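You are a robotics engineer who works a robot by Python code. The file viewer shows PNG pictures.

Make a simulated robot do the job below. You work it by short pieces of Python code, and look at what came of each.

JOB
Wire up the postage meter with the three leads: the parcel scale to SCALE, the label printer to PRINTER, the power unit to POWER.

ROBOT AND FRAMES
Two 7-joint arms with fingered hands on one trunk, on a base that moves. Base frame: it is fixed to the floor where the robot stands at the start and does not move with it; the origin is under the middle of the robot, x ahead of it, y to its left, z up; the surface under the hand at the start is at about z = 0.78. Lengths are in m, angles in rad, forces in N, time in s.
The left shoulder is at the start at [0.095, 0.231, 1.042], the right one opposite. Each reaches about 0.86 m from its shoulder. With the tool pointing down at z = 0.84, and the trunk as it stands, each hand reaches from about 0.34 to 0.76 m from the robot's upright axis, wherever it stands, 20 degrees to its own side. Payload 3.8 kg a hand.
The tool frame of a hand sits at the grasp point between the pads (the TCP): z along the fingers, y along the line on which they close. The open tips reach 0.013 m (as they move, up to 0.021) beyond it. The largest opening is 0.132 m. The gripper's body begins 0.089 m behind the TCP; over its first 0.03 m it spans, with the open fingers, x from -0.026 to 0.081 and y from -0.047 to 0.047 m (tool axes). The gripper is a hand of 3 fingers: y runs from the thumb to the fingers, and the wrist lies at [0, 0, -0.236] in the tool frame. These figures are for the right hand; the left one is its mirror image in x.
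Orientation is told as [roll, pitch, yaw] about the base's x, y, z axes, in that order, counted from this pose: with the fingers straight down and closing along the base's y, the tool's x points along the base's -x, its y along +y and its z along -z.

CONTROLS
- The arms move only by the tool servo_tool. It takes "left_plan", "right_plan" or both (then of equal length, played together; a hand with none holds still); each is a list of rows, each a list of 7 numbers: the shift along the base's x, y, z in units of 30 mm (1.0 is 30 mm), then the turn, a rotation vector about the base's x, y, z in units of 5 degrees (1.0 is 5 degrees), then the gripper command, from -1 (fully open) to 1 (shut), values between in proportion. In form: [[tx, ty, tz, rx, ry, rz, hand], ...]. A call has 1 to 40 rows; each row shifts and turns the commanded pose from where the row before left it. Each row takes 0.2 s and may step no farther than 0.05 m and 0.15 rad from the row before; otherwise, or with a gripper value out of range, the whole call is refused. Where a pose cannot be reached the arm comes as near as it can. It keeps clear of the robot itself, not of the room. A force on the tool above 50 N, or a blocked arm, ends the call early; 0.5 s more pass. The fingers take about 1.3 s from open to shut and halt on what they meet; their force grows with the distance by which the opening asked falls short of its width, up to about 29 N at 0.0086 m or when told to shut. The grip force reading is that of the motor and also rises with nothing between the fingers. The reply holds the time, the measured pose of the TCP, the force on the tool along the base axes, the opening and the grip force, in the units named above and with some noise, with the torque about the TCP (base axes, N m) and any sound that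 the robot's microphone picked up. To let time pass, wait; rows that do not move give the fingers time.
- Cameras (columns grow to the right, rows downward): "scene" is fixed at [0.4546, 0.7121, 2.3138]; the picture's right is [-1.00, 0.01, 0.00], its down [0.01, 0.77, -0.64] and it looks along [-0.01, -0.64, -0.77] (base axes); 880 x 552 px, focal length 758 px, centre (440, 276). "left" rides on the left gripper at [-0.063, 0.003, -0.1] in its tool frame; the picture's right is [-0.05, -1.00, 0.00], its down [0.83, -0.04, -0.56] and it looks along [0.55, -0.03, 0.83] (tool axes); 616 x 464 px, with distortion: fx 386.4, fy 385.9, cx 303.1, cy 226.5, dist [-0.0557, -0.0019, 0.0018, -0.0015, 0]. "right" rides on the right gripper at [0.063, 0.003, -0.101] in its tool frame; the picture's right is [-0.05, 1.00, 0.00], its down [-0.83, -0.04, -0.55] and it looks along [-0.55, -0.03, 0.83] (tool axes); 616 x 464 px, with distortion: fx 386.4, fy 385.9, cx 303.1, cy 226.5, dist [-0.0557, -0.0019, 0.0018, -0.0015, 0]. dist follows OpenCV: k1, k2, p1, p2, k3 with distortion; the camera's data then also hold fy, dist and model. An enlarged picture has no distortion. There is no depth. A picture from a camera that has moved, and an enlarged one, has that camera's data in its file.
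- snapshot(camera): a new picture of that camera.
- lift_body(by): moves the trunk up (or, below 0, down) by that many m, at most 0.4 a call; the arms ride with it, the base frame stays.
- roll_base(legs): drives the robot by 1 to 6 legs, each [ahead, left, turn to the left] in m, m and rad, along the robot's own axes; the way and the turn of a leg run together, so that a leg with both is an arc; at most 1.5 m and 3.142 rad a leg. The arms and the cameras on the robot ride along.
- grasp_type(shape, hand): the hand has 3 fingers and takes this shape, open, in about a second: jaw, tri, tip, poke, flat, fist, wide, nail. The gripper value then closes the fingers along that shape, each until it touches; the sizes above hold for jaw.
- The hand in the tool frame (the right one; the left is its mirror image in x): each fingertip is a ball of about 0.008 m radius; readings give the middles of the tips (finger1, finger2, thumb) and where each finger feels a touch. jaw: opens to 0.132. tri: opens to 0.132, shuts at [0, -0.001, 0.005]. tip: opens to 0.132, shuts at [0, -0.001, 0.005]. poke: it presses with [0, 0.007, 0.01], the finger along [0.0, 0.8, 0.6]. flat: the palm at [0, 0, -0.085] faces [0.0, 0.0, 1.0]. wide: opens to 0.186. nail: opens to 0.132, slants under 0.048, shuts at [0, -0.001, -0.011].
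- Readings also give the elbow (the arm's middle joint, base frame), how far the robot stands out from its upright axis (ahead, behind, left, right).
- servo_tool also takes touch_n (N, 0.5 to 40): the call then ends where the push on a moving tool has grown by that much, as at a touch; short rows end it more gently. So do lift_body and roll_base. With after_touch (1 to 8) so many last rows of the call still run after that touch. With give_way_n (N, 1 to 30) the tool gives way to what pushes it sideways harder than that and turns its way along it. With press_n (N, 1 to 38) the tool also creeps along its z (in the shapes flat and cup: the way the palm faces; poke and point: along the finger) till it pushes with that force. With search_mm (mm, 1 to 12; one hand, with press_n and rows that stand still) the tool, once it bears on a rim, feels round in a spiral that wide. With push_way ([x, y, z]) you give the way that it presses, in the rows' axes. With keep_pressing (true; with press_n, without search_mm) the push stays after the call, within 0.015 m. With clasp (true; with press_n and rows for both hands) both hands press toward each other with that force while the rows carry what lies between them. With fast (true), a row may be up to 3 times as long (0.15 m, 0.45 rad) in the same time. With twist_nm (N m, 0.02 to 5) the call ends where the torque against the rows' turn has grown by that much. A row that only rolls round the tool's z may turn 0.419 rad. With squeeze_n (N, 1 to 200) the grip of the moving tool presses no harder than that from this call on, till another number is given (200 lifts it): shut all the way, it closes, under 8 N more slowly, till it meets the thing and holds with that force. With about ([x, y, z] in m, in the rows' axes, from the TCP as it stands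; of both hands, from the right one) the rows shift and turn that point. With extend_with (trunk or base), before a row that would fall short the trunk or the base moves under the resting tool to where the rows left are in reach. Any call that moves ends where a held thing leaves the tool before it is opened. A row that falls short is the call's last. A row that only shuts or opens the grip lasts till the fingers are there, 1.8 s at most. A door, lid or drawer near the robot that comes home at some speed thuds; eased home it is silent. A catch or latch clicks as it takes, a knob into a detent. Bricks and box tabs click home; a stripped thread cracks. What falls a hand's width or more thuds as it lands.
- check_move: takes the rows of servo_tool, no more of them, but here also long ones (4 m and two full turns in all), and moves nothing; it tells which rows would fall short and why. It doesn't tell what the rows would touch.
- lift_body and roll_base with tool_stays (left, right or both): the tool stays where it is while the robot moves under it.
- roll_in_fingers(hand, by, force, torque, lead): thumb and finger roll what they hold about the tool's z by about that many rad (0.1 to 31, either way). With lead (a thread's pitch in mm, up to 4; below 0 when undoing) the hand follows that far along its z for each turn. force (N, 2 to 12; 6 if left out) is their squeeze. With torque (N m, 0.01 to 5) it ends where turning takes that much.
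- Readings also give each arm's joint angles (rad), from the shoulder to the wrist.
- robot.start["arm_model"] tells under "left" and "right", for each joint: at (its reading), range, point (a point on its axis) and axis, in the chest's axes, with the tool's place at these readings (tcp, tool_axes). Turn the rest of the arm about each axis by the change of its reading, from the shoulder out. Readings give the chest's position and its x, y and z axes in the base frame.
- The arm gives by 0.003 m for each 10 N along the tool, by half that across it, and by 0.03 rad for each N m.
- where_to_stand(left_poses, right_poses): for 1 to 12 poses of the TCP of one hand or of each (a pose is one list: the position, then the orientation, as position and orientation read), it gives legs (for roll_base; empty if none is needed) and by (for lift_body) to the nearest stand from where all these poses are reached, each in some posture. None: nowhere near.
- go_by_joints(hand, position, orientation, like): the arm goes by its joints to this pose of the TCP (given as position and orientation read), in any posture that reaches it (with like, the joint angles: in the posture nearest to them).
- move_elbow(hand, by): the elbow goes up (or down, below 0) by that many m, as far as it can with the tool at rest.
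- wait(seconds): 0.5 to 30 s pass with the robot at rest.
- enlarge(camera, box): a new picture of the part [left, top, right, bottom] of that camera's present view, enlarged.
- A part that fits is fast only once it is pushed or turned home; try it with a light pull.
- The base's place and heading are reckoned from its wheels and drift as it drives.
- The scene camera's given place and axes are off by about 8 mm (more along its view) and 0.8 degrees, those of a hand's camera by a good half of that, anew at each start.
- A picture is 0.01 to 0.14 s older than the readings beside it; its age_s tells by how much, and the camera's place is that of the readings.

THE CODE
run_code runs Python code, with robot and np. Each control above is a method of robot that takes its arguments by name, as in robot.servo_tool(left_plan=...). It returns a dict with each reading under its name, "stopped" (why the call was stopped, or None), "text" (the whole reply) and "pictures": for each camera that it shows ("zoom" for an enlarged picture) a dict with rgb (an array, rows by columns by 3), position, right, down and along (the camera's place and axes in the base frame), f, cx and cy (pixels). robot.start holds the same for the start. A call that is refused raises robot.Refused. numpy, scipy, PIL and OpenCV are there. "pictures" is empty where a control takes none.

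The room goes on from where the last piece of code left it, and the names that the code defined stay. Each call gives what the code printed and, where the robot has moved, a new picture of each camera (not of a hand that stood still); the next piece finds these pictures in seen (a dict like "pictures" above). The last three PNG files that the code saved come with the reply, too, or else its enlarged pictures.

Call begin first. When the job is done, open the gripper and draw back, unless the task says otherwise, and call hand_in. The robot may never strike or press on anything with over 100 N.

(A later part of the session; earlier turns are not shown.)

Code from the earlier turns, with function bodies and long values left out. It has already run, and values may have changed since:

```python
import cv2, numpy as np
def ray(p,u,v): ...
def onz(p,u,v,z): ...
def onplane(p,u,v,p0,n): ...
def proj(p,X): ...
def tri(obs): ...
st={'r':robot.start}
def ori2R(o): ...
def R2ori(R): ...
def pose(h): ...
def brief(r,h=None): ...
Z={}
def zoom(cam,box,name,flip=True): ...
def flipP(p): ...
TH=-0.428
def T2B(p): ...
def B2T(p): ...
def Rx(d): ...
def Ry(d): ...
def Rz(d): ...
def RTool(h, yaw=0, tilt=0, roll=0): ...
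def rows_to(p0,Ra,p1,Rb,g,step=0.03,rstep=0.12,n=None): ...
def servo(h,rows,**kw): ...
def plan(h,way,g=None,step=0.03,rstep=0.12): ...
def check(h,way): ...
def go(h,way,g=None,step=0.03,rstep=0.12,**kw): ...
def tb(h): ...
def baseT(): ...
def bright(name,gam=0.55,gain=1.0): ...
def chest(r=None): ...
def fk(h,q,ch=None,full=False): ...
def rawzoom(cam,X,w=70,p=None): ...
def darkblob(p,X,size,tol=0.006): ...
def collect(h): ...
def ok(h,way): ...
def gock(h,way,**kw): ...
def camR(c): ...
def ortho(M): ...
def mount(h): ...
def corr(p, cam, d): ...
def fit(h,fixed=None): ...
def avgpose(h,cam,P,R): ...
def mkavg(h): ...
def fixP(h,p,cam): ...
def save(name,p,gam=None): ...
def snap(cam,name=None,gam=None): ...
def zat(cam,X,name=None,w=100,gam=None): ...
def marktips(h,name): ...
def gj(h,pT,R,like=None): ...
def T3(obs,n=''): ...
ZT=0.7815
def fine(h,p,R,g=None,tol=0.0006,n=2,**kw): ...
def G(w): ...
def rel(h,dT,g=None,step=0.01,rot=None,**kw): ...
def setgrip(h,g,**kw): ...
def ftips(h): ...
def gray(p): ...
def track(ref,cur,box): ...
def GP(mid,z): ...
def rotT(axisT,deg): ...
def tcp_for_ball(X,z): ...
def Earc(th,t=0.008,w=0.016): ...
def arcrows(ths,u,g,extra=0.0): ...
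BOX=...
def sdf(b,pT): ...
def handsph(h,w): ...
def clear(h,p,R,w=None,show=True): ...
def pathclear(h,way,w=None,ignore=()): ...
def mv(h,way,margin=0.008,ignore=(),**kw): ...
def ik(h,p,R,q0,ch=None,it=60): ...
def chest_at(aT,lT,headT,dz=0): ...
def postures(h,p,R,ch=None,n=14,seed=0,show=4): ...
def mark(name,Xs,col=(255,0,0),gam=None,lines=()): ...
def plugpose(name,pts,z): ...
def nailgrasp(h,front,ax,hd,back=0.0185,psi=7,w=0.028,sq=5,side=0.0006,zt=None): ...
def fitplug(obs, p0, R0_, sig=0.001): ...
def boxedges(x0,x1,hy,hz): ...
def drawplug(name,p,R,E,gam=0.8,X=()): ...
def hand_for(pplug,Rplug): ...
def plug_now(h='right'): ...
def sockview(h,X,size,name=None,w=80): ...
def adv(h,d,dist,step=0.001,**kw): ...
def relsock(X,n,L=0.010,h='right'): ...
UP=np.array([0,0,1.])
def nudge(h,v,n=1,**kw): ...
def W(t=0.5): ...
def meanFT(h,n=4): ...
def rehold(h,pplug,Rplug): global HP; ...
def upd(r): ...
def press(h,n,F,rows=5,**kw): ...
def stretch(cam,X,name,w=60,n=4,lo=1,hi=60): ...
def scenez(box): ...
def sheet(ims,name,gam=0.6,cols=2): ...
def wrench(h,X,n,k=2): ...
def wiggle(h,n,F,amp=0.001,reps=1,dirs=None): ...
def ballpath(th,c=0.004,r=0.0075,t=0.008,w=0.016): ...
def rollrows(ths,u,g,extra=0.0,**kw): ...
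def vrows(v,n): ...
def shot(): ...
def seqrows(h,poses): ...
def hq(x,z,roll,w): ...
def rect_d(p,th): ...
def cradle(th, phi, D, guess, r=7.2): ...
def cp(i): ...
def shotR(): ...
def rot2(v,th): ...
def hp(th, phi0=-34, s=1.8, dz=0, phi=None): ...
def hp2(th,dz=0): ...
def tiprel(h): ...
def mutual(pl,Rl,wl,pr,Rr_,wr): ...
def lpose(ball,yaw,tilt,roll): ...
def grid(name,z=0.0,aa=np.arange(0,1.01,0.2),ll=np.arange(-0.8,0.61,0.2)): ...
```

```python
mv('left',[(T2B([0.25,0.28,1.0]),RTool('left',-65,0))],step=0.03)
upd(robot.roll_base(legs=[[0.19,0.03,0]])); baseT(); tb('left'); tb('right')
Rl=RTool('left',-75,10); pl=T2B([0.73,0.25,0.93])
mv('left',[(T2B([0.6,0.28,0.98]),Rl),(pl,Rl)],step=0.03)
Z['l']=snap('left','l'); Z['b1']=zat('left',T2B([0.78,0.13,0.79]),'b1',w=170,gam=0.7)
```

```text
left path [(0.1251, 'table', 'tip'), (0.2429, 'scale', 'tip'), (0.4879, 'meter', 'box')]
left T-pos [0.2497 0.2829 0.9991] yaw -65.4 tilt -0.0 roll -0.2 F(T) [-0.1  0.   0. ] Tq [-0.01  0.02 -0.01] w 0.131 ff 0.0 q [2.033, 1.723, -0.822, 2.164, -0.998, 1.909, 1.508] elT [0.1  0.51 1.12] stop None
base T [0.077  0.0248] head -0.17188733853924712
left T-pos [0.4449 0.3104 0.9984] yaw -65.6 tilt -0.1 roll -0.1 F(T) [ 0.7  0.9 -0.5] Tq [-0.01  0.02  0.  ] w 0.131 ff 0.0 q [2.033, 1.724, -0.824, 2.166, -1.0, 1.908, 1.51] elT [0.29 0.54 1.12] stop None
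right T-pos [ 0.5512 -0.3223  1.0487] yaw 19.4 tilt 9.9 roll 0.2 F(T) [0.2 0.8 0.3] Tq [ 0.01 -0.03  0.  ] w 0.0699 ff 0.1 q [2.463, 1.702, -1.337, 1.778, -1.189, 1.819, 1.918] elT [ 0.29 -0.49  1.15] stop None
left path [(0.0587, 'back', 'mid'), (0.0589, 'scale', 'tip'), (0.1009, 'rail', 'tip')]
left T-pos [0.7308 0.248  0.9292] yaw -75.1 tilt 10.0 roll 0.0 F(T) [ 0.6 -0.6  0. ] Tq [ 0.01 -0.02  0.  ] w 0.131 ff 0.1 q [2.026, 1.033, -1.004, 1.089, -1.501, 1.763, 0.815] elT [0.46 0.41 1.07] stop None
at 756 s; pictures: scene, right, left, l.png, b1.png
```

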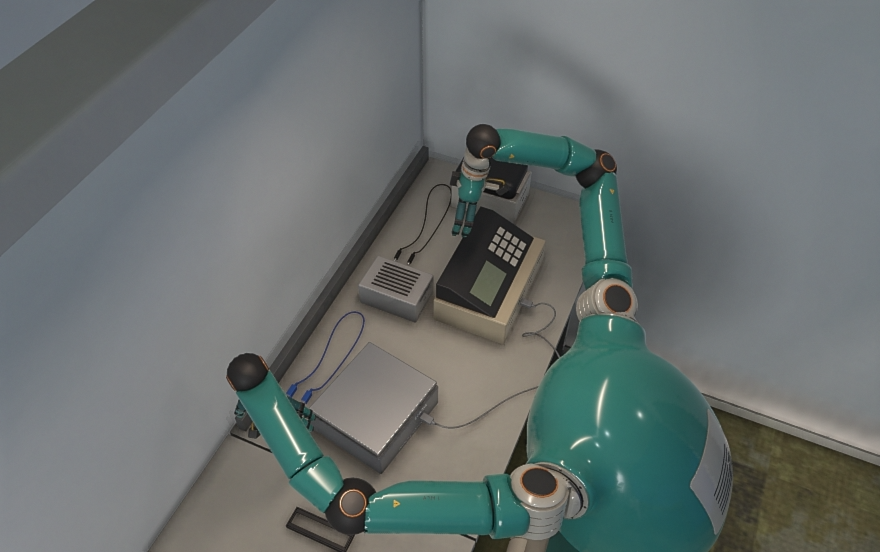

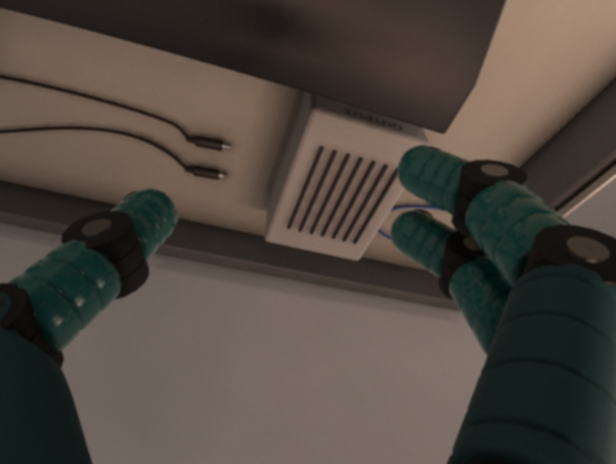

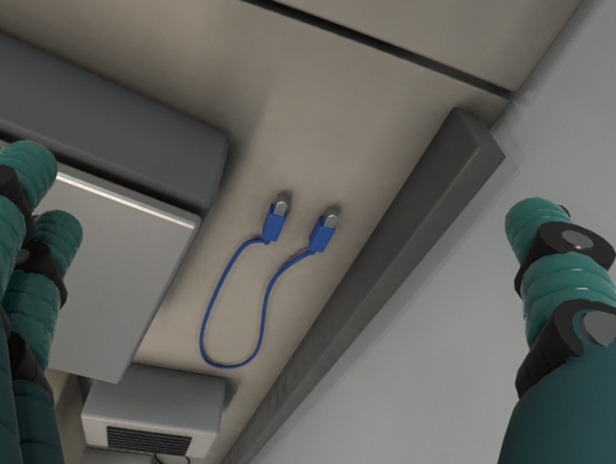

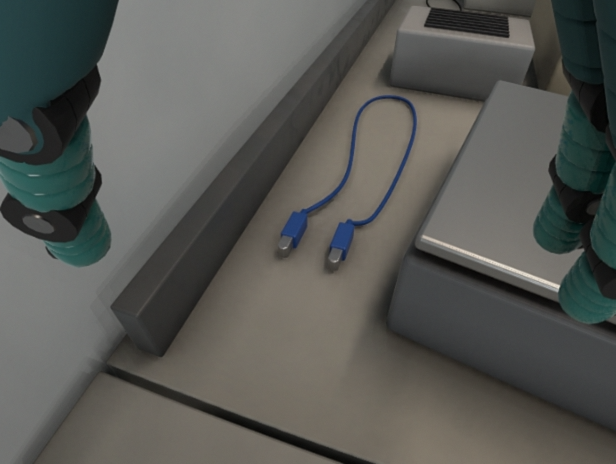

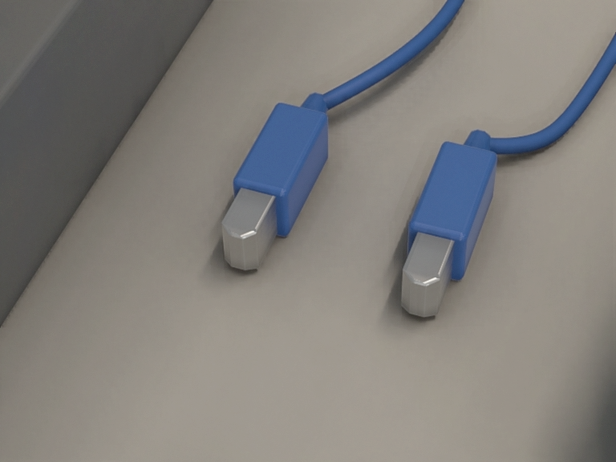

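```python
L=Z['l']
for nm,(uu,vv,z) in dict(scale_bl=(389,327,ZT),scale_top_bl=(415,240,0.872),scale_top_br=(498,82,0.872),rail_end=(163,355,ZT),rail_top=(133,316,0.82),rail_far=(330,135,ZT),pow_bl=(391,85,ZT),pow_top_bl=(398,33,0.857),pow_top_fl=(535,47,0.857),loop=(388,97,ZT+0.002),c1=(414,130,ZT+0.002),c2=(400,175,ZT+0.002),c3=(356,120,ZT+0.002),c4=(349,170,ZT+0.002)).items():
    print(nm,B2T(onz(L,uu,vv,z)))
for z in [0.797]:
    plugpose('b1',[(278,102),(328,112),(234,181),(287,195)],z); plugpose('b1',[(445,141),(497,152),(409,224),(465,238)],z)
print('height', B2T(onz(Z['b1'],286,238,ZT)), B2T(onz(Z['b1'],462,281,ZT)))
mv('left',[(T2B([0.76,0.20,0.90]),RTool('left',-90,0))],step=0.02,margin=0.01)
Z['l2']=snap('left','l2'); Z['b2']=zat('left',T2B([0.78,0.14,0.79]),'b2',w=170,gam=0.7)
```

```text
scale_bl [0.7028 0.1749 0.7815]
scale_top_bl [0.7026 0.1802 0.872 ]
scale_top_br [ 0.6586 -0.0235  0.872 ]
rail_end [0.8362 0.2398 0.7815]
rail_top [0.845  0.2378 0.82  ]
rail_far [ 0.8058 -0.0433  0.7815]
pow_bl [ 0.7626 -0.1894  0.7815]
pow_top_bl [ 0.7605 -0.1597  0.857 ]
pow_top_fl [ 0.6099 -0.1722  0.857 ]
loop [ 0.7601 -0.1493  0.7835]
c1 [ 0.7189 -0.0797  0.7835]
c2 [0.7214 0.008  0.7835]
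c3 [ 0.7854 -0.0805  0.7835]
c4 [0.77   0.0155 0.7835]
front [0.7914 0.1282 0.797 ] hd 89.3 len 0.0270 w 0.0119 0.0122
front [0.7523 0.1287 0.797 ] hd 88.8 len 0.0267 w 0.0118 0.0121
height [0.7865 0.127  0.7815] [0.7463 0.1272 0.7815]
left path [(0.0183, 'scale', 'tip'), (0.0256, 'back', 'mid'), (0.067, 'rail', 'tip')]
left T-pos [0.7609 0.2018 0.9008] yaw -89.7 tilt 0.1 roll -0.4 F(T) [-0.2 -0.2 -0.3] Tq [-0.02 -0.03 -0.02] w 0.131 ff 0.1 q [2.129, 0.75, -1.136, 0.768, -1.637, 1.794, 0.499] elT [0.49 0.31 1.08] stop None
at 757 s; pictures: scene, left, l2.png, b2.png
```

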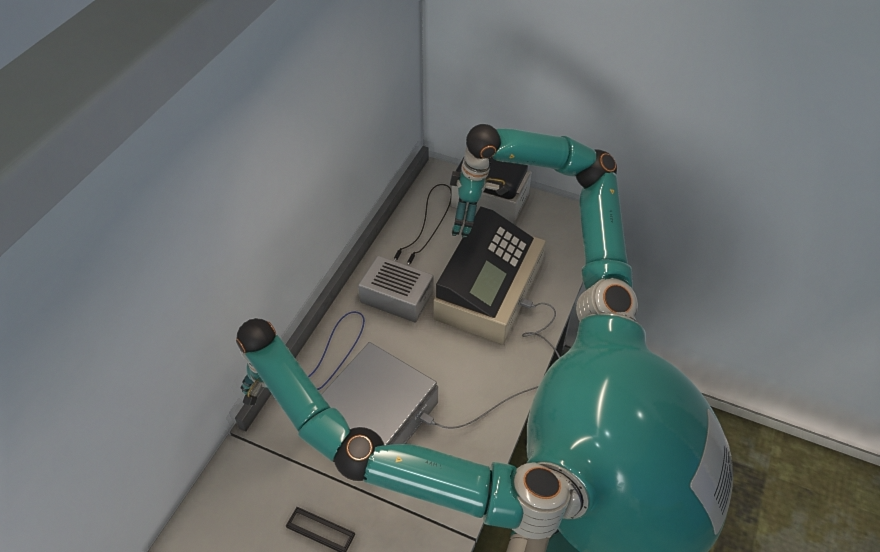

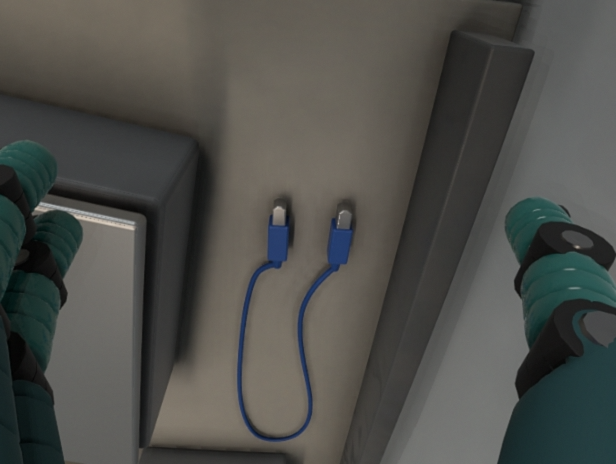

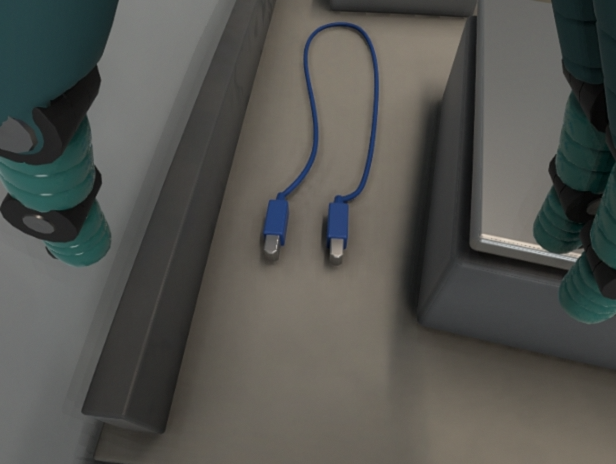

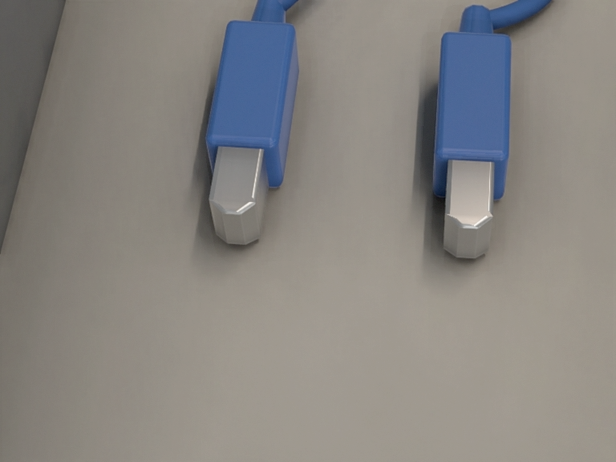

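```python
f1,a1,h1=plugpose('b2',[(441,33),(511,33),(436,153),(509,155)],0.7972); f2,a2,h2=plugpose('b2',[(227,20),(296,24),(206,140),(278,144)],0.7972)
L=Z['l2']
for nm,(uu,vv,z) in dict(scale_bl=(418,322,ZT),scale_br=(441,103,ZT),scale_top_bl=(471,248,0.872),rail_end=(164,433,ZT),rail_mid=(215,220,ZT),rail_far=(271,20,ZT),railtop=(128,420,0.82),railtop2=(82,412,0.82)).items():
    print(nm,B2T(onz(L,uu,vv,z)))
BOX['scale']=(0.586,0.087,-11.8,0.101,0.107,0.78,0.872)
BOX['rail']=(0.855,-0.25,-2,0.035,0.5,0.78,0.82)
m1=f1-a1*0.0137
Rl=RTool('left',h1-180,0,0)
for rl in [0,-4,4]:
    R_=RTool('left',h1-180,0,rl); clear('left',GP(m1,0.7955),R_,0.022)
print(ok('left',[(GP(m1,0.9),Rl),(GP(m1,0.795),Rl)]))
```

```text
front [0.7529 0.1283 0.7972] hd 89.7 len 0.0264 w 0.0126 0.0124
front [0.7923 0.1279 0.7972] hd 88.7 len 0.0266 w 0.0126 0.0124
scale_bl [0.7046 0.1749 0.7815]
scale_br [ 0.6645 -0.0267  0.7815]
scale_top_bl [0.7062 0.1818 0.872 ]
rail_end [0.836  0.2413 0.7815]
rail_mid [0.8352 0.109  0.7815]
rail_far [ 0.8287 -0.1618  0.7815]
railtop [0.8387 0.2411 0.82  ]
railtop2 [0.8596 0.2398 0.82  ]
left clear [(-0.0065, 'scale', 'prox'), (0.001, 'table', 'tip'), (0.0219, 'rail', 'prox')]
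left clear [(-0.0036, 'scale', 'prox'), (-0.0003, 'table', 'tip'), (0.0179, 'rail', 'prox')]
left clear [(-0.0091, 'scale', 'prox'), (-0.0003, 'table', 'tip'), (0.026, 'rail', 'prox')]
True
at 757 s; pictures: scene
```

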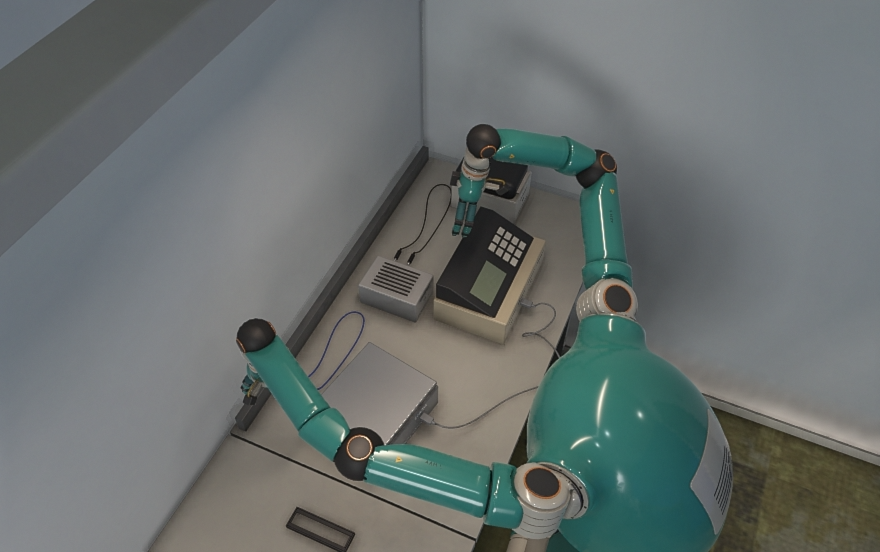

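```python
for rl in [-10,-13,-16]:
    R_=RTool('left',h1-180,0,rl); clear('left',GP(m1+T2B([0.001,0,0]),0.7985),R_,0.022)
Rl=RTool('left',h1-180,0,-13)
mv('left',[(T2B([0.76,0.2,0.92]),None)]); setgrip('left',G(0.023))
pg=GP(m1+T2B([0.001,0,0]),0.7985); zl=Rl[:,2]
mv('left',[(pg+UP*0.11+T2B([0.015,0,0]),Rl),(pg+UP*0.03+T2B([0.007,0,0]),Rl)],step=0.015,margin=0.004)
Z['b3']=zat('left',GP(m1,0.795),'b3',w=260,gam=0.7); Z['l']=snap('left','l')
```

```text
left clear [(0.0008, 'table', 'tip'), (0.0021, 'scale', 'prox'), (0.0127, 'rail', 'prox')]
left clear [(-0.0001, 'table', 'tip'), (0.0046, 'scale', 'prox'), (0.0103, 'rail', 'prox')]
left clear [(-0.001, 'table', 'tip'), (-0.0009, 'back', 'wrist'), (0.0072, 'scale', 'prox')]
left path [(0.0201, 'scale', 'tip'), (0.0247, 'back', 'mid'), (0.0673, 'rail', 'tip')]
left T-pos [0.7596 0.1999 0.9193] yaw -89.7 tilt 0.2 roll -0.1 F(T) [0.8 0.2 0.1] Tq [-0.01 -0.   -0.02] w 0.131 ff 0.1 q [2.164, 0.742, -1.136, 0.737, -1.635, 1.82, 0.49] elT [0.49 0.31 1.09] stop None
left path [(-0.0039, 'back', 'wrist'), (0.0122, 'scale', 'prox'), (0.0225, 'rail', 'mid')]
Traceback (most recent call last):
  File "code140", line 6, in <module>
    mv('left',[(pg+UP*0.11+T2B([0.015,0,0]),Rl),(pg+UP*0.03+T2B([0.007,0,0]),Rl)],step=0.015,margin=0.004)
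    ~~^^^^^^^^^^^^^^^^^^^^^^^^^^^^^^^^^^^^^^^^^^^^^^^^^^^^^^^^^^^^^^^^^^^^^^^^^^^^^^^^^^^^^^^^^^^^^^^^^^^^
  File "code38", line 43, in mv
    if wz[0][0]<margin: raise RuntimeError('too close')
                        ^^^^^^^^^^^^^^^^^^^^^^^^^^^^^^^
RuntimeError: too close
at 761 s; pictures: scene, left
```

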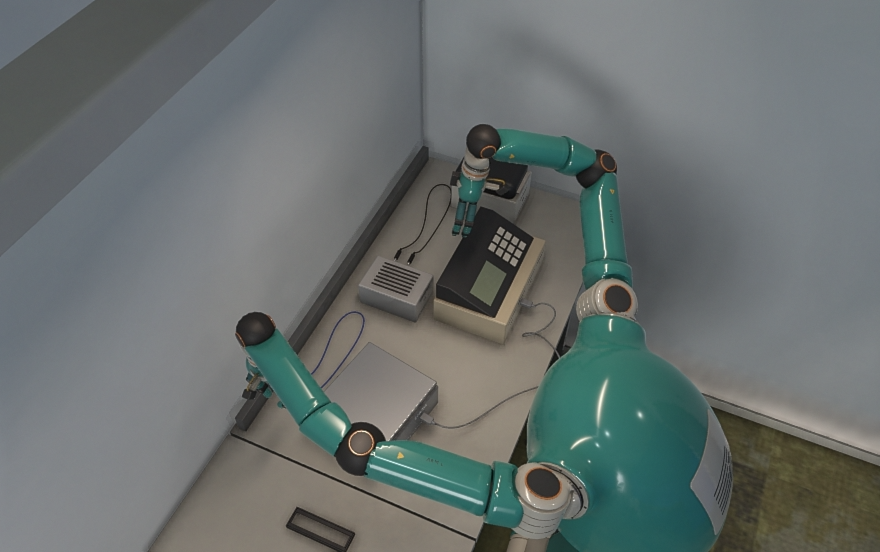

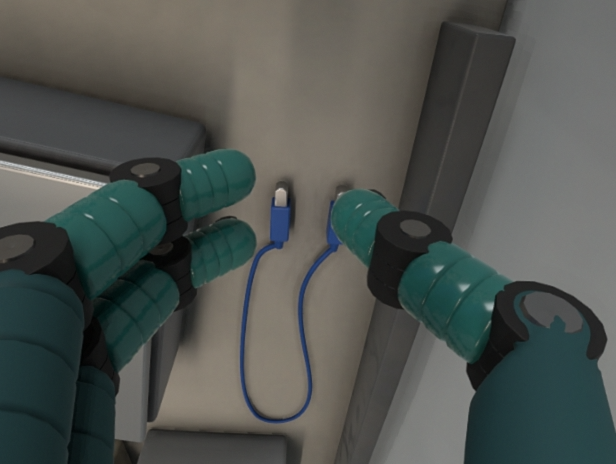

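```python
Rl=RTool('left',-98,0,-5); pg=GP(m1+T2B([0.004,0,0]),0.7975)
clear('left',pg,Rl,0.023)
mv('left',[(pg+UP*0.11+T2B([0.004,0,0]),Rl),(pg+UP*0.03+T2B([0.002,0,0]),Rl)],step=0.015,margin=0.003)
Z['b3']=zat('left',GP(m1,0.795),'b3',w=260,gam=0.7); Z['l']=snap('left','l')
```

```text
left clear [(0.0013, 'table', 'tip'), (0.0017, 'scale', 'prox'), (0.0143, 'rail', 'prox')]
left path [(0.0036, 'scale', 'prox'), (0.0284, 'rail', 'mid'), (0.0313, 'table', 'tip')]
left hand would fall short: row 2 (row 2: the arm is stretched; short by 0.016 m and 0.035 rad; another posture of the arm reaches the last pose; with extend_with the robot looks for a place from which the rows are in reach)
Traceback (most recent call last):
  File "code141", line 3, in <module>
    mv('left',[(pg+UP*0.11+T2B([0.004,0,0]),Rl),(pg+UP*0.03+T2B([0.002,0,0]),Rl)],step=0.015,margin=0.003)
    ~~^^^^^^^^^^^^^^^^^^^^^^^^^^^^^^^^^^^^^^^^^^^^^^^^^^^^^^^^^^^^^^^^^^^^^^^^^^^^^^^^^^^^^^^^^^^^^^^^^^^^
  File "code38", line 44, in mv
    if not ok(h,way): raise RuntimeError('out of reach')
                      ^^^^^^^^^^^^^^^^^^^^^^^^^^^^^^^^^^
RuntimeError: out of reach
at 761 s; pictures: scene
```

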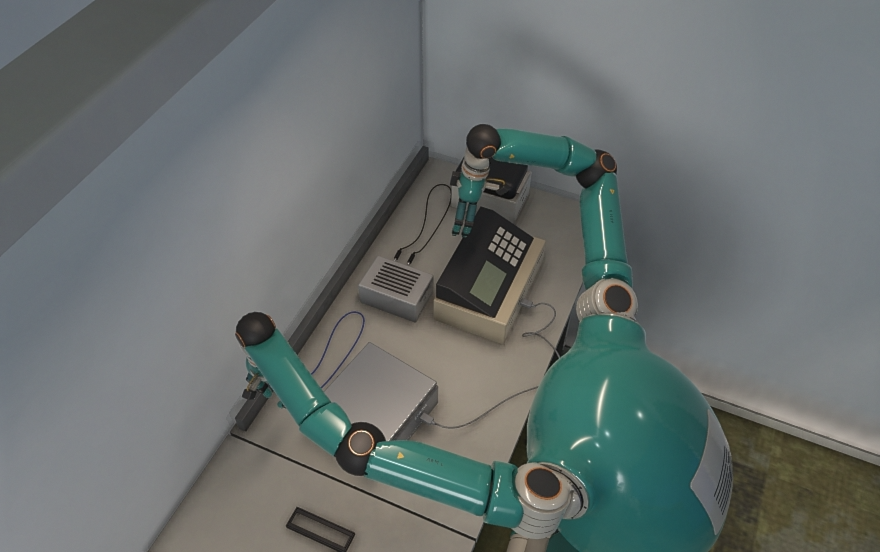

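```python
upd(robot.roll_base(legs=[[0,0,-0.21]],tool_stays='left')); baseT(); tb('left'); tb('right')
mv('left',[(pg+UP*0.11+T2B([0.004,0,0]),Rl)],step=0.015,margin=0.003)
Z['l']=snap('left','l'); Z['b3']=zat('left',GP(m1,0.795),'b3',w=200,gam=0.7)
```

```text
base T [0.0734 0.0247] head -12.719663051904277
left T-pos [0.7611 0.1929 0.9201] yaw -90.6 tilt -0.0 roll 0.2 F(T) [-0.1  0.   0.8] Tq [-0.01  0.03  0.01] w 0.0226 ff 0.0 q [2.007, 1.168, -1.066, 1.159, -1.56, 1.841, 0.679] elT [0.52 0.35 1.07] stop None
right T-pos [ 0.4652 -0.4183  1.0477] yaw 6.7 tilt 10.0 roll 0.1 F(T) [ 0.4  0.6 -0.2] Tq [-0.   -0.01  0.01] w 0.0699 ff 0.1 q [2.456, 1.703, -1.337, 1.782, -1.189, 1.813, 1.916] elT [ 0.17 -0.52  1.15] stop None
left path [(0.0368, 'back', 'wrist'), (0.0441, 'scale', 'tip'), (0.0887, 'rail', 'tip')]
left T-pos [0.7607 0.1146 0.9081] yaw -98.0 tilt -0.2 roll -5.3 F(T) [-0.4  0.1 -0.9] Tq [ 0.01 -0.03 -0.01] w 0.0226 ff 0.1 q [2.107, 0.935, -1.178, 0.932, -1.517, 1.866, 0.574] elT [0.54 0.28 1.08] stop None
at 765 s; pictures: scene, right, left, l.png, b3.png
```

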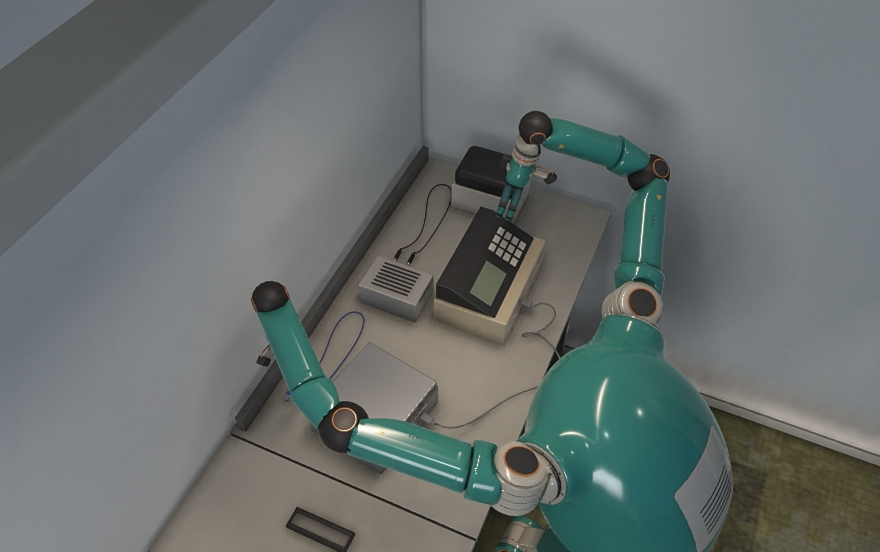

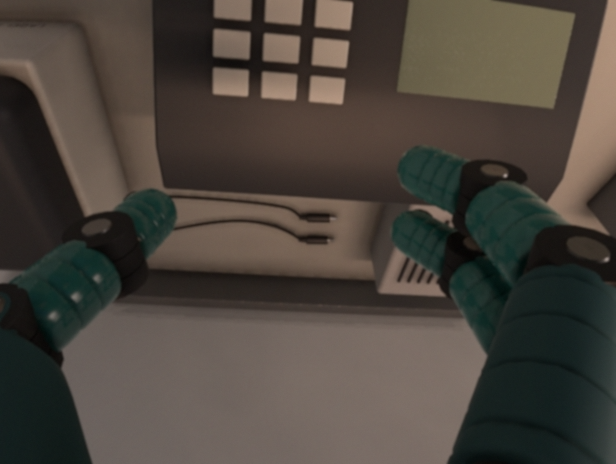

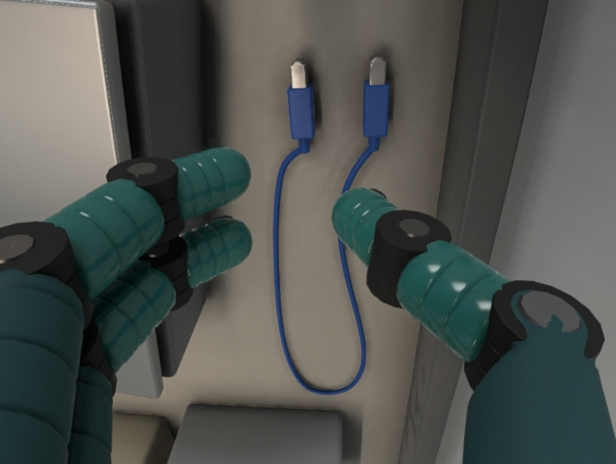

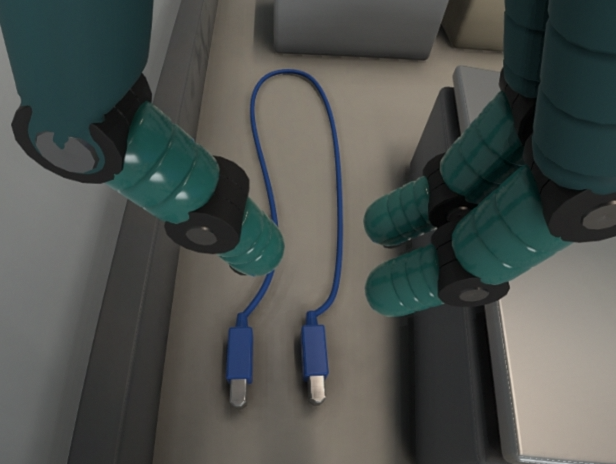

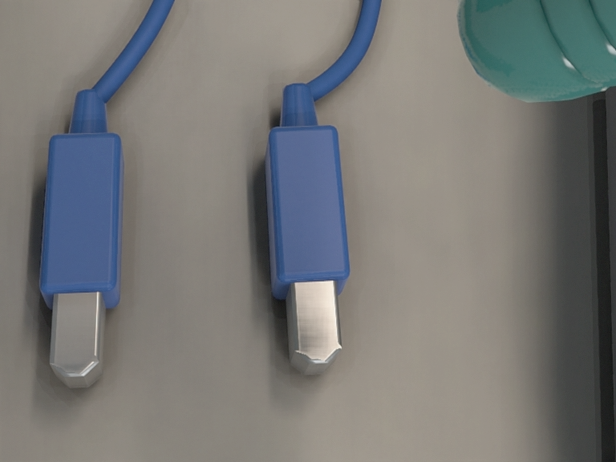

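```python
f1,a1,h1=plugpose('b3',[(269,127),(338,125),(277,280),(350,277)],0.7972)
print('scale top edge',B2T(onz(Z['l'],497,330,0.872)),B2T(onz(Z['l'],520,460,0.872)),'bottom',B2T(onz(Z['l'],416,400,ZT)))
m1=f1-a1*0.0137; pg=GP(m1+T2B([0.004,0,0]),0.7975)
go('left',[(pg+UP*0.03+T2B([0.002,0,0]),Rl)],step=0.005,touch_n=3); tb('left')
Z['b3']=zat('left',GP(m1,0.795),'b3',w=300,gam=0.7)
```

```text
front [0.753  0.124  0.7972] hd 88.5 len 0.0269 w 0.0126 0.0124
scale top edge [0.6952 0.1311 0.872 ] [0.702  0.1724 0.872 ] bottom [0.6978 0.1382 0.7815]
left T-pos [0.7595 0.1098 0.8274] yaw -97.9 tilt 0.5 roll -4.9 F(T) [ 0.   0.4 -0.2] Tq [-0.02 -0.03  0.  ] w 0.0226 ff 0.1 q [1.965, 0.944, -1.183, 1.033, -1.538, 1.723, 0.621] elT [0.54 0.29 1.04] stop None
at 769 s; pictures: scene, left, b3.png
```

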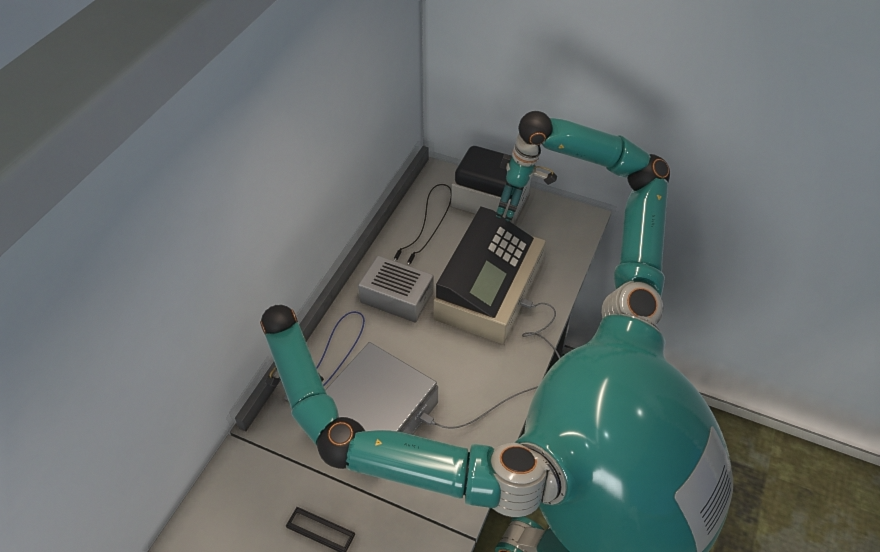

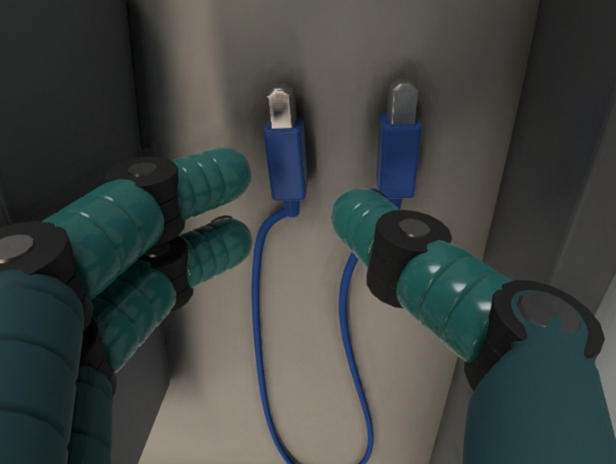

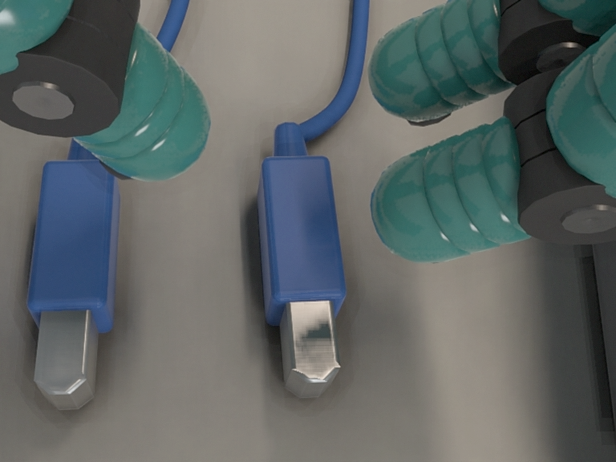

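```python
f1,a1,h1=plugpose('b3',[(262,156),(329,156),(270,298),(346,295)],0.7972)
m1=f1-a1*0.0137; pg=GP(m1+T2B([0.003,0,0]),0.7972)
r=go('left',[(pg,Rl)],step=0.002,touch_n=2.5); tb('left'); ftips('left')
Z['b3']=zat('left',GP(m1,0.795),'b3',w=300,gam=0.7)
```

```text
front [0.7542 0.1239 0.7972] hd 88.2 len 0.0263 w 0.0123 0.0125
left T-pos [0.7563 0.1123 0.7981] yaw -98.0 tilt -0.3 roll -4.8 F(T) [ 0.  -0.1 -0.5] Tq [-0.01  0.05 -0.02] w 0.0226 ff 0.0 q [1.916, 0.942, -1.196, 1.061, -1.559, 1.674, 0.635] elT [0.54 0.29 1.03] stop None
[[-0.0114, 0.0187, 0.0051], [0.012, 0.0191, 0.0048], [-0.0003, -0.0221, 0.0043]] []
at 772 s; pictures: scene, left, b3.png
```

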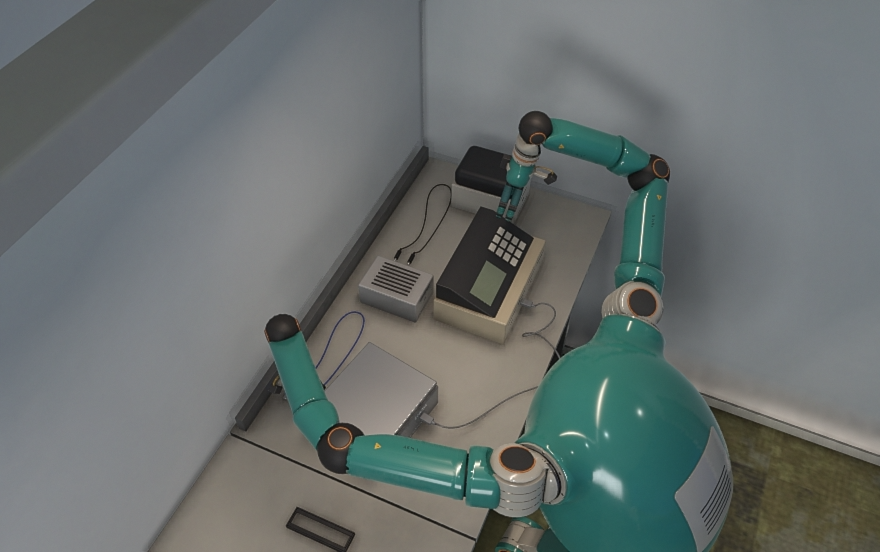

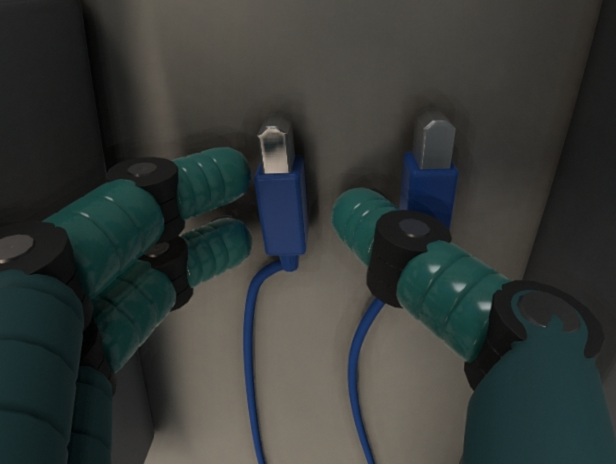

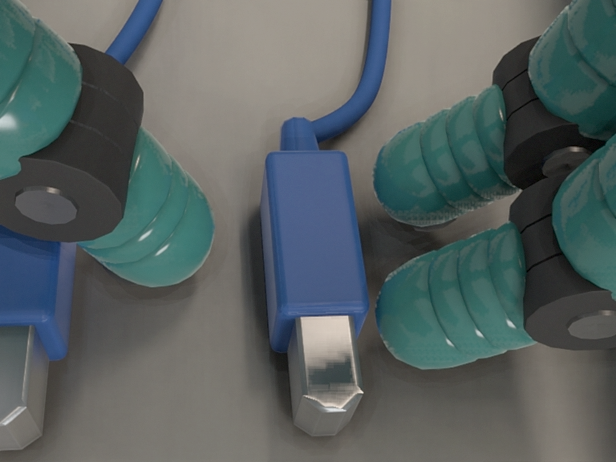

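```python
nudge('left',-a1*0.002-UP*0.001,n=2)
setgrip('left',1,squeeze_n=6); tb('left'); ftips('left')
rel('left',[0.002,0,0.03],step=0.004); tb('left'); ftips('left')
Z['b3']=zat('left',pose('left')[0],'b3',w=300,gam=0.7)
```

```text
left T-pos [0.7561 0.1086 0.7982] yaw -98.0 tilt -0.3 roll -4.8 F(T) [-0.4  0.4 -0.4] Tq [-0.01 -0.    0.  ] w 0.0084 ff 5.8 q [1.918, 0.939, -1.196, 1.059, -1.559, 1.674, 0.639] elT [0.54 0.29 1.03] stop None
[[-0.0118, 0.0121, 0.0064], [0.012, 0.0132, 0.0044], [0.0007, -0.014, 0.0042]] ['left_touch: [[-0.0114, 0.0067, 0.0048], [0.0123, 0.0064, 0.0052], [0.0006, -0.0074, 0.0052]]']
left T-pos [0.7585 0.1096 0.8279] yaw -98.0 tilt -0.3 roll -4.8 F(T) [ 0.3  0.  -0.7] Tq [-0.02  0.04  0.01] w 0.0088 ff 5.7 q [1.967, 0.939, -1.187, 1.035, -1.546, 1.726, 0.628] elT [0.54 0.29 1.04] stop None
[[-0.0118, 0.0121, 0.0064], [0.012, 0.0132, 0.0044], [0.0007, -0.014, 0.0042]] ['left_touch: [[-0.011, 0.0057, 0.0053], [0.0114, 0.0067, 0.0037], [0.0007, -0.0065, 0.0052]]']
at 776 s; pictures: scene, left, b3.png
```

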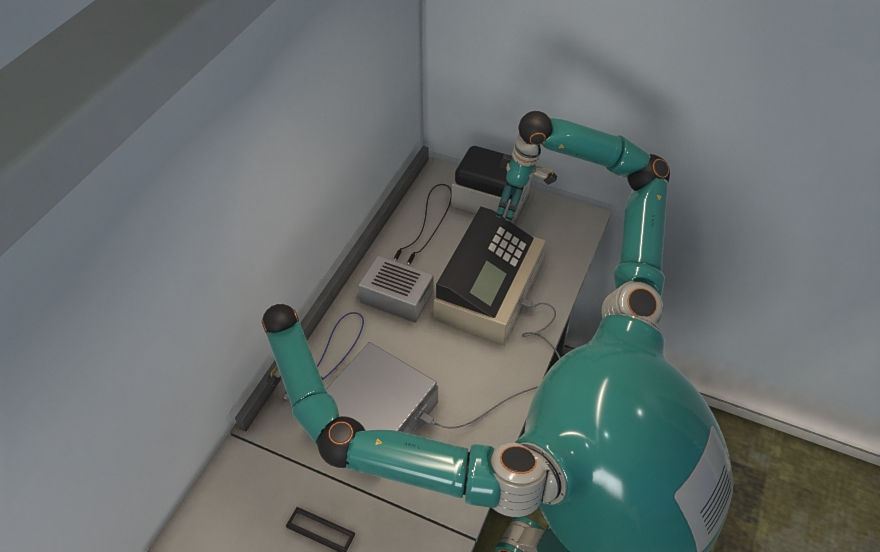

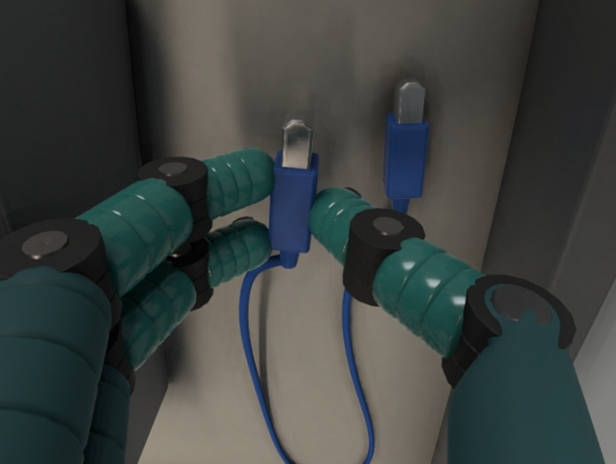

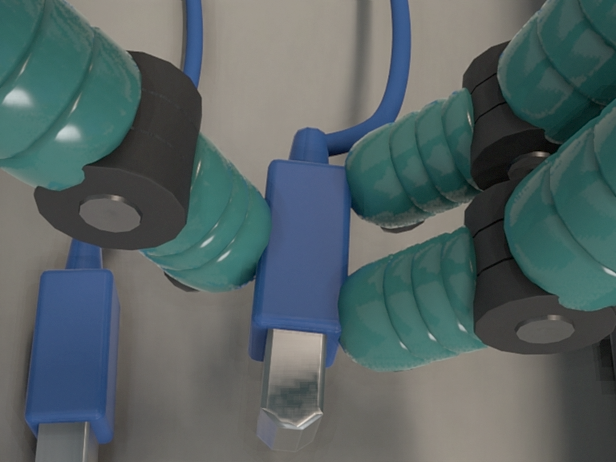

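```python
setgrip('left',1,squeeze_n=8)
Rl=RTool('left',-95,0,0)
p,R=pose('left')
mv('left',[(p+T2B([0.002,0,0.09]),R)],step=0.012,margin=0.0)
mv('left',[(T2B([0.72,0.05,0.97]),Rl),(T2B([0.66,-0.07,0.98]),Rl),(T2B([0.58,-0.10,0.96]),RTool('left',-90,0,0))],step=0.015)
Z['l']=snap('left','l')
```

```text
left path [(0.0066, 'scale', 'prox'), (0.0325, 'table', 'tip'), (0.033, 'rail', 'mid')]
left T-pos [0.7596 0.1076 0.9164] yaw -98.0 tilt -0.3 roll -4.8 F(T) [ 1.1 -0.5 -1.3] Tq [ 0.04 -0.02  0.02] w 0.0083 ff 8.6 q [2.122, 0.925, -1.168, 0.93, -1.525, 1.878, 0.588] elT [0.54 0.27 1.08] stop None
left path [(0.039, 'back', 'wrist'), (0.0569, 'scale', 'tip'), (0.0925, 'meter3', 'tip')]
left T-pos [ 0.5807 -0.0985  0.9598] yaw -90.1 tilt -0.0 roll 0.3 F(T) [-0.7 -1.  -0.3] Tq [-0.03 -0.   -0.01] w 0.0083 ff 7.9 q [2.34, 0.705, -1.258, 1.428, -1.304, 1.754, 1.501] elT [0.53 0.19 1.13] stop None
at 783 s; pictures: scene, left, l.png
```

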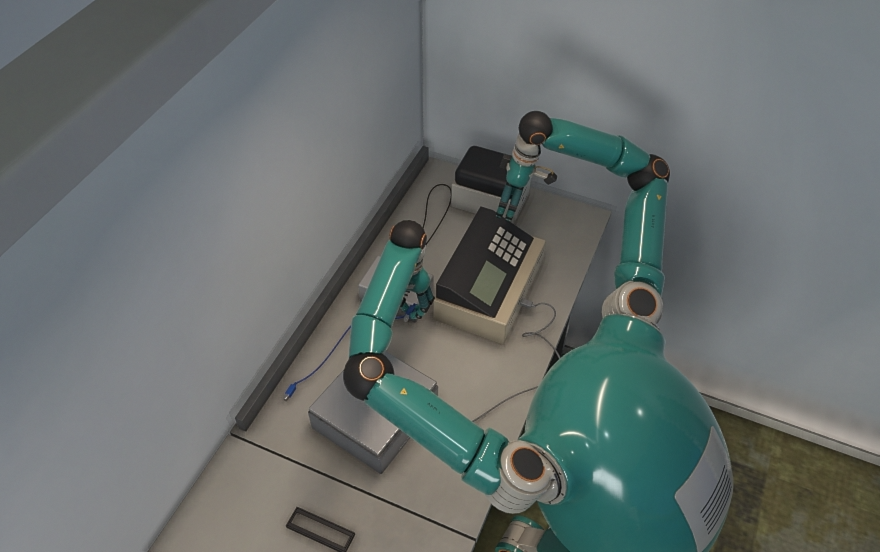

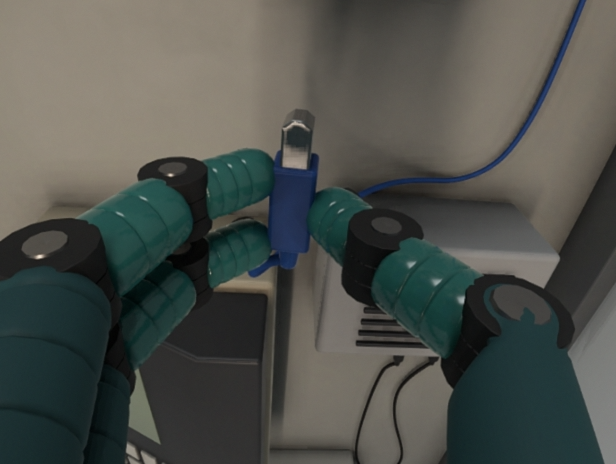

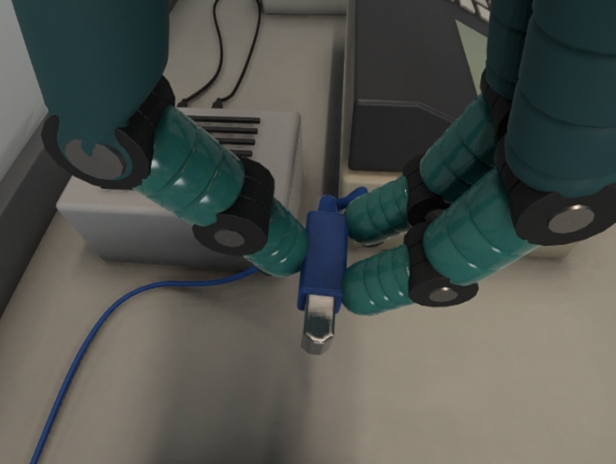

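```python
mv('left',[(T2B([0.50,-0.08,0.94]),RTool('left',-92)),(T2B([0.45,-0.06,0.91]),RTool('left',-95))],step=0.015)
def driveT(aT,lT,hT,**kw):
    b=st['r']['robot x, y, heading']; tgt=T2B([aT,lT,0]); d=tgt[:2]-np.array(b[:2]); c,s=np.cos(b[2]),np.sin(b[2])
    legs=[[float(c*d[0]+s*d[1]),float(-s*d[0]+c*d[1]),0.0]]; dh=np.radians(hT)+TH-b[2]
    if abs(dh)>0.02: legs.append([0,0,float(dh)])
    r=upd(robot.roll_base(legs=legs,**kw)); baseT(); print(r['stopped']); return r
driveT(-0.11,-0.01,0,tool_stays='left'); tb('left'); tb('right')
Z['l']=snap('left','l')
```

```text
left path [(0.0574, 'scale', 'tip'), (0.0939, 'meter3', 'tip'), (0.1083, 'meter2', 'tip')]
left T-pos [ 0.4496 -0.0603  0.909 ] yaw -95.0 tilt -0.0 roll -0.2 F(T) [-0.4  0.1  0. ] Tq [-0.01  0.02 -0.04] w 0.0084 ff 8.3 q [2.292, 0.812, -1.246, 2.009, -1.253, 1.609, 1.862] elT [0.53 0.23 1.13] stop None
base T [-0.1068 -0.0127] head 0.11459155902616475
None
left T-pos [ 0.4505 -0.0586  0.91  ] yaw -94.8 tilt 0.2 roll -0.2 F(T) [-0.4  1.1  0.2] Tq [ 0.01 -0.    0.02] w 0.0071 ff 8.3 q [2.281, 0.517, -1.283, 1.159, -1.41, 1.709, 1.072] elT [0.31 0.2  1.1 ] stop None
right T-pos [ 0.3721 -0.353   1.0482] yaw 19.8 tilt 9.9 roll 0.2 F(T) [-0.2  0.8 -0.3] Tq [-0.01  0.03  0.  ] w 0.0699 ff 0.2 q [2.471, 1.703, -1.351, 1.78, -1.187, 1.813, 1.916] elT [ 0.11 -0.52  1.15] stop None
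at 792 s; pictures: scene, right, left, l.png
```

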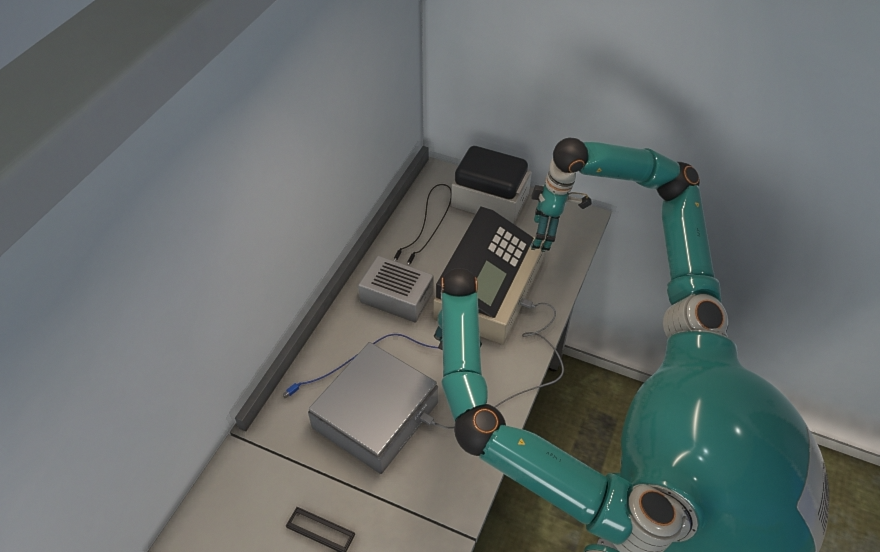

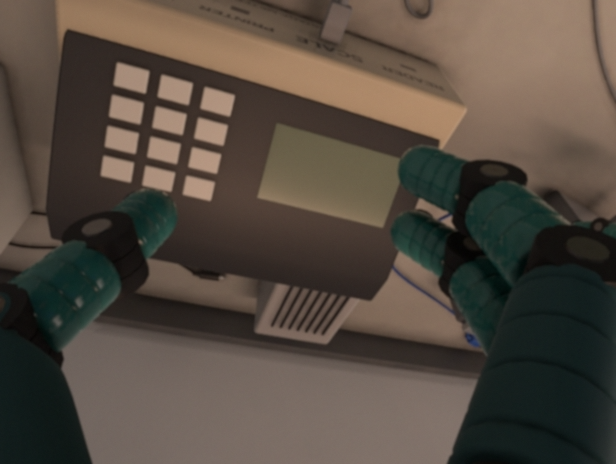

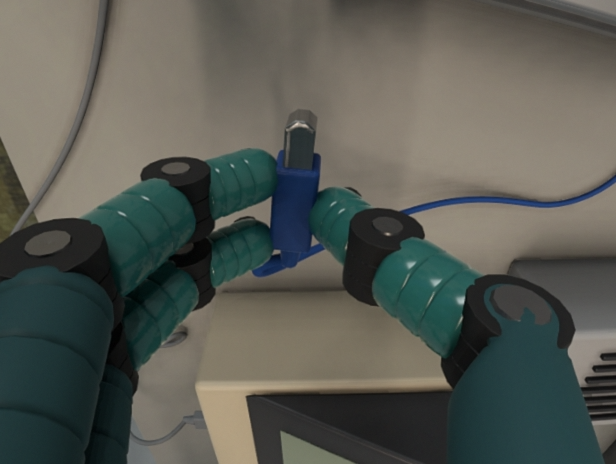

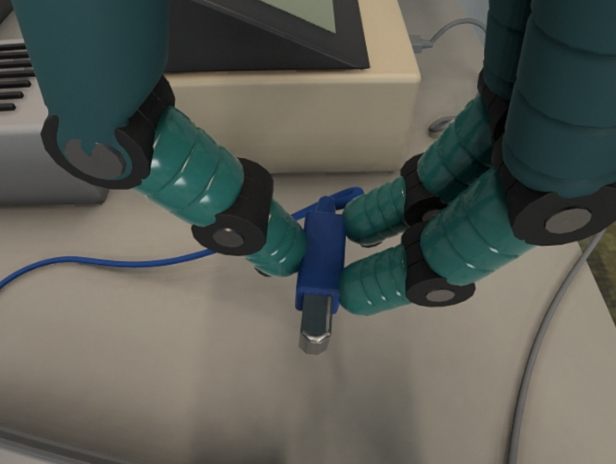

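```python
mv('right',[(T2B([0.33,-0.52,1.05]),RTool('right',15,10))],step=0.03)
way=[(T2B([0.40,-0.15,0.92]),RTool('left',-85)),(T2B([0.34,-0.21,0.92]),RTool('left',-70))]
mv('left',way,step=0.005,touch_n=2.5)
Z['l']=snap('left','l')
```

```text
right path [(0.13, 'meter3', 'tip'), (0.1435, 'meter2', 'tip'), (0.1671, 'meter', 'tip')]
right T-pos [ 0.3292 -0.5215  1.049 ] yaw 15.1 tilt 9.9 roll -0.2 F(T) [0.9 0.1 0.3] Tq [0.03 0.03 0.01] w 0.0699 ff 0.0 q [2.374, 1.972, -1.295, 1.571, -1.293, 1.925, 1.508] elT [ 0.03 -0.55  1.13] stop None
left path [(0.043, 'meter', 'tip'), (0.0441, 'meter2', 'mid'), (0.056, 'scale', 'tip')]
left T-pos [ 0.3393 -0.2109  0.9205] yaw -70.2 tilt 0.1 roll -0.1 F(T) [ 1.  -0.1 -0.5] Tq [-0.01 -0.04  0.03] w 0.0078 ff 8.4 q [2.429, 0.152, -1.278, 1.038, -1.351, 1.682, 1.775] elT [0.27 0.08 1.12] stop None
at 802 s; pictures: scene, right, left, l.png
```

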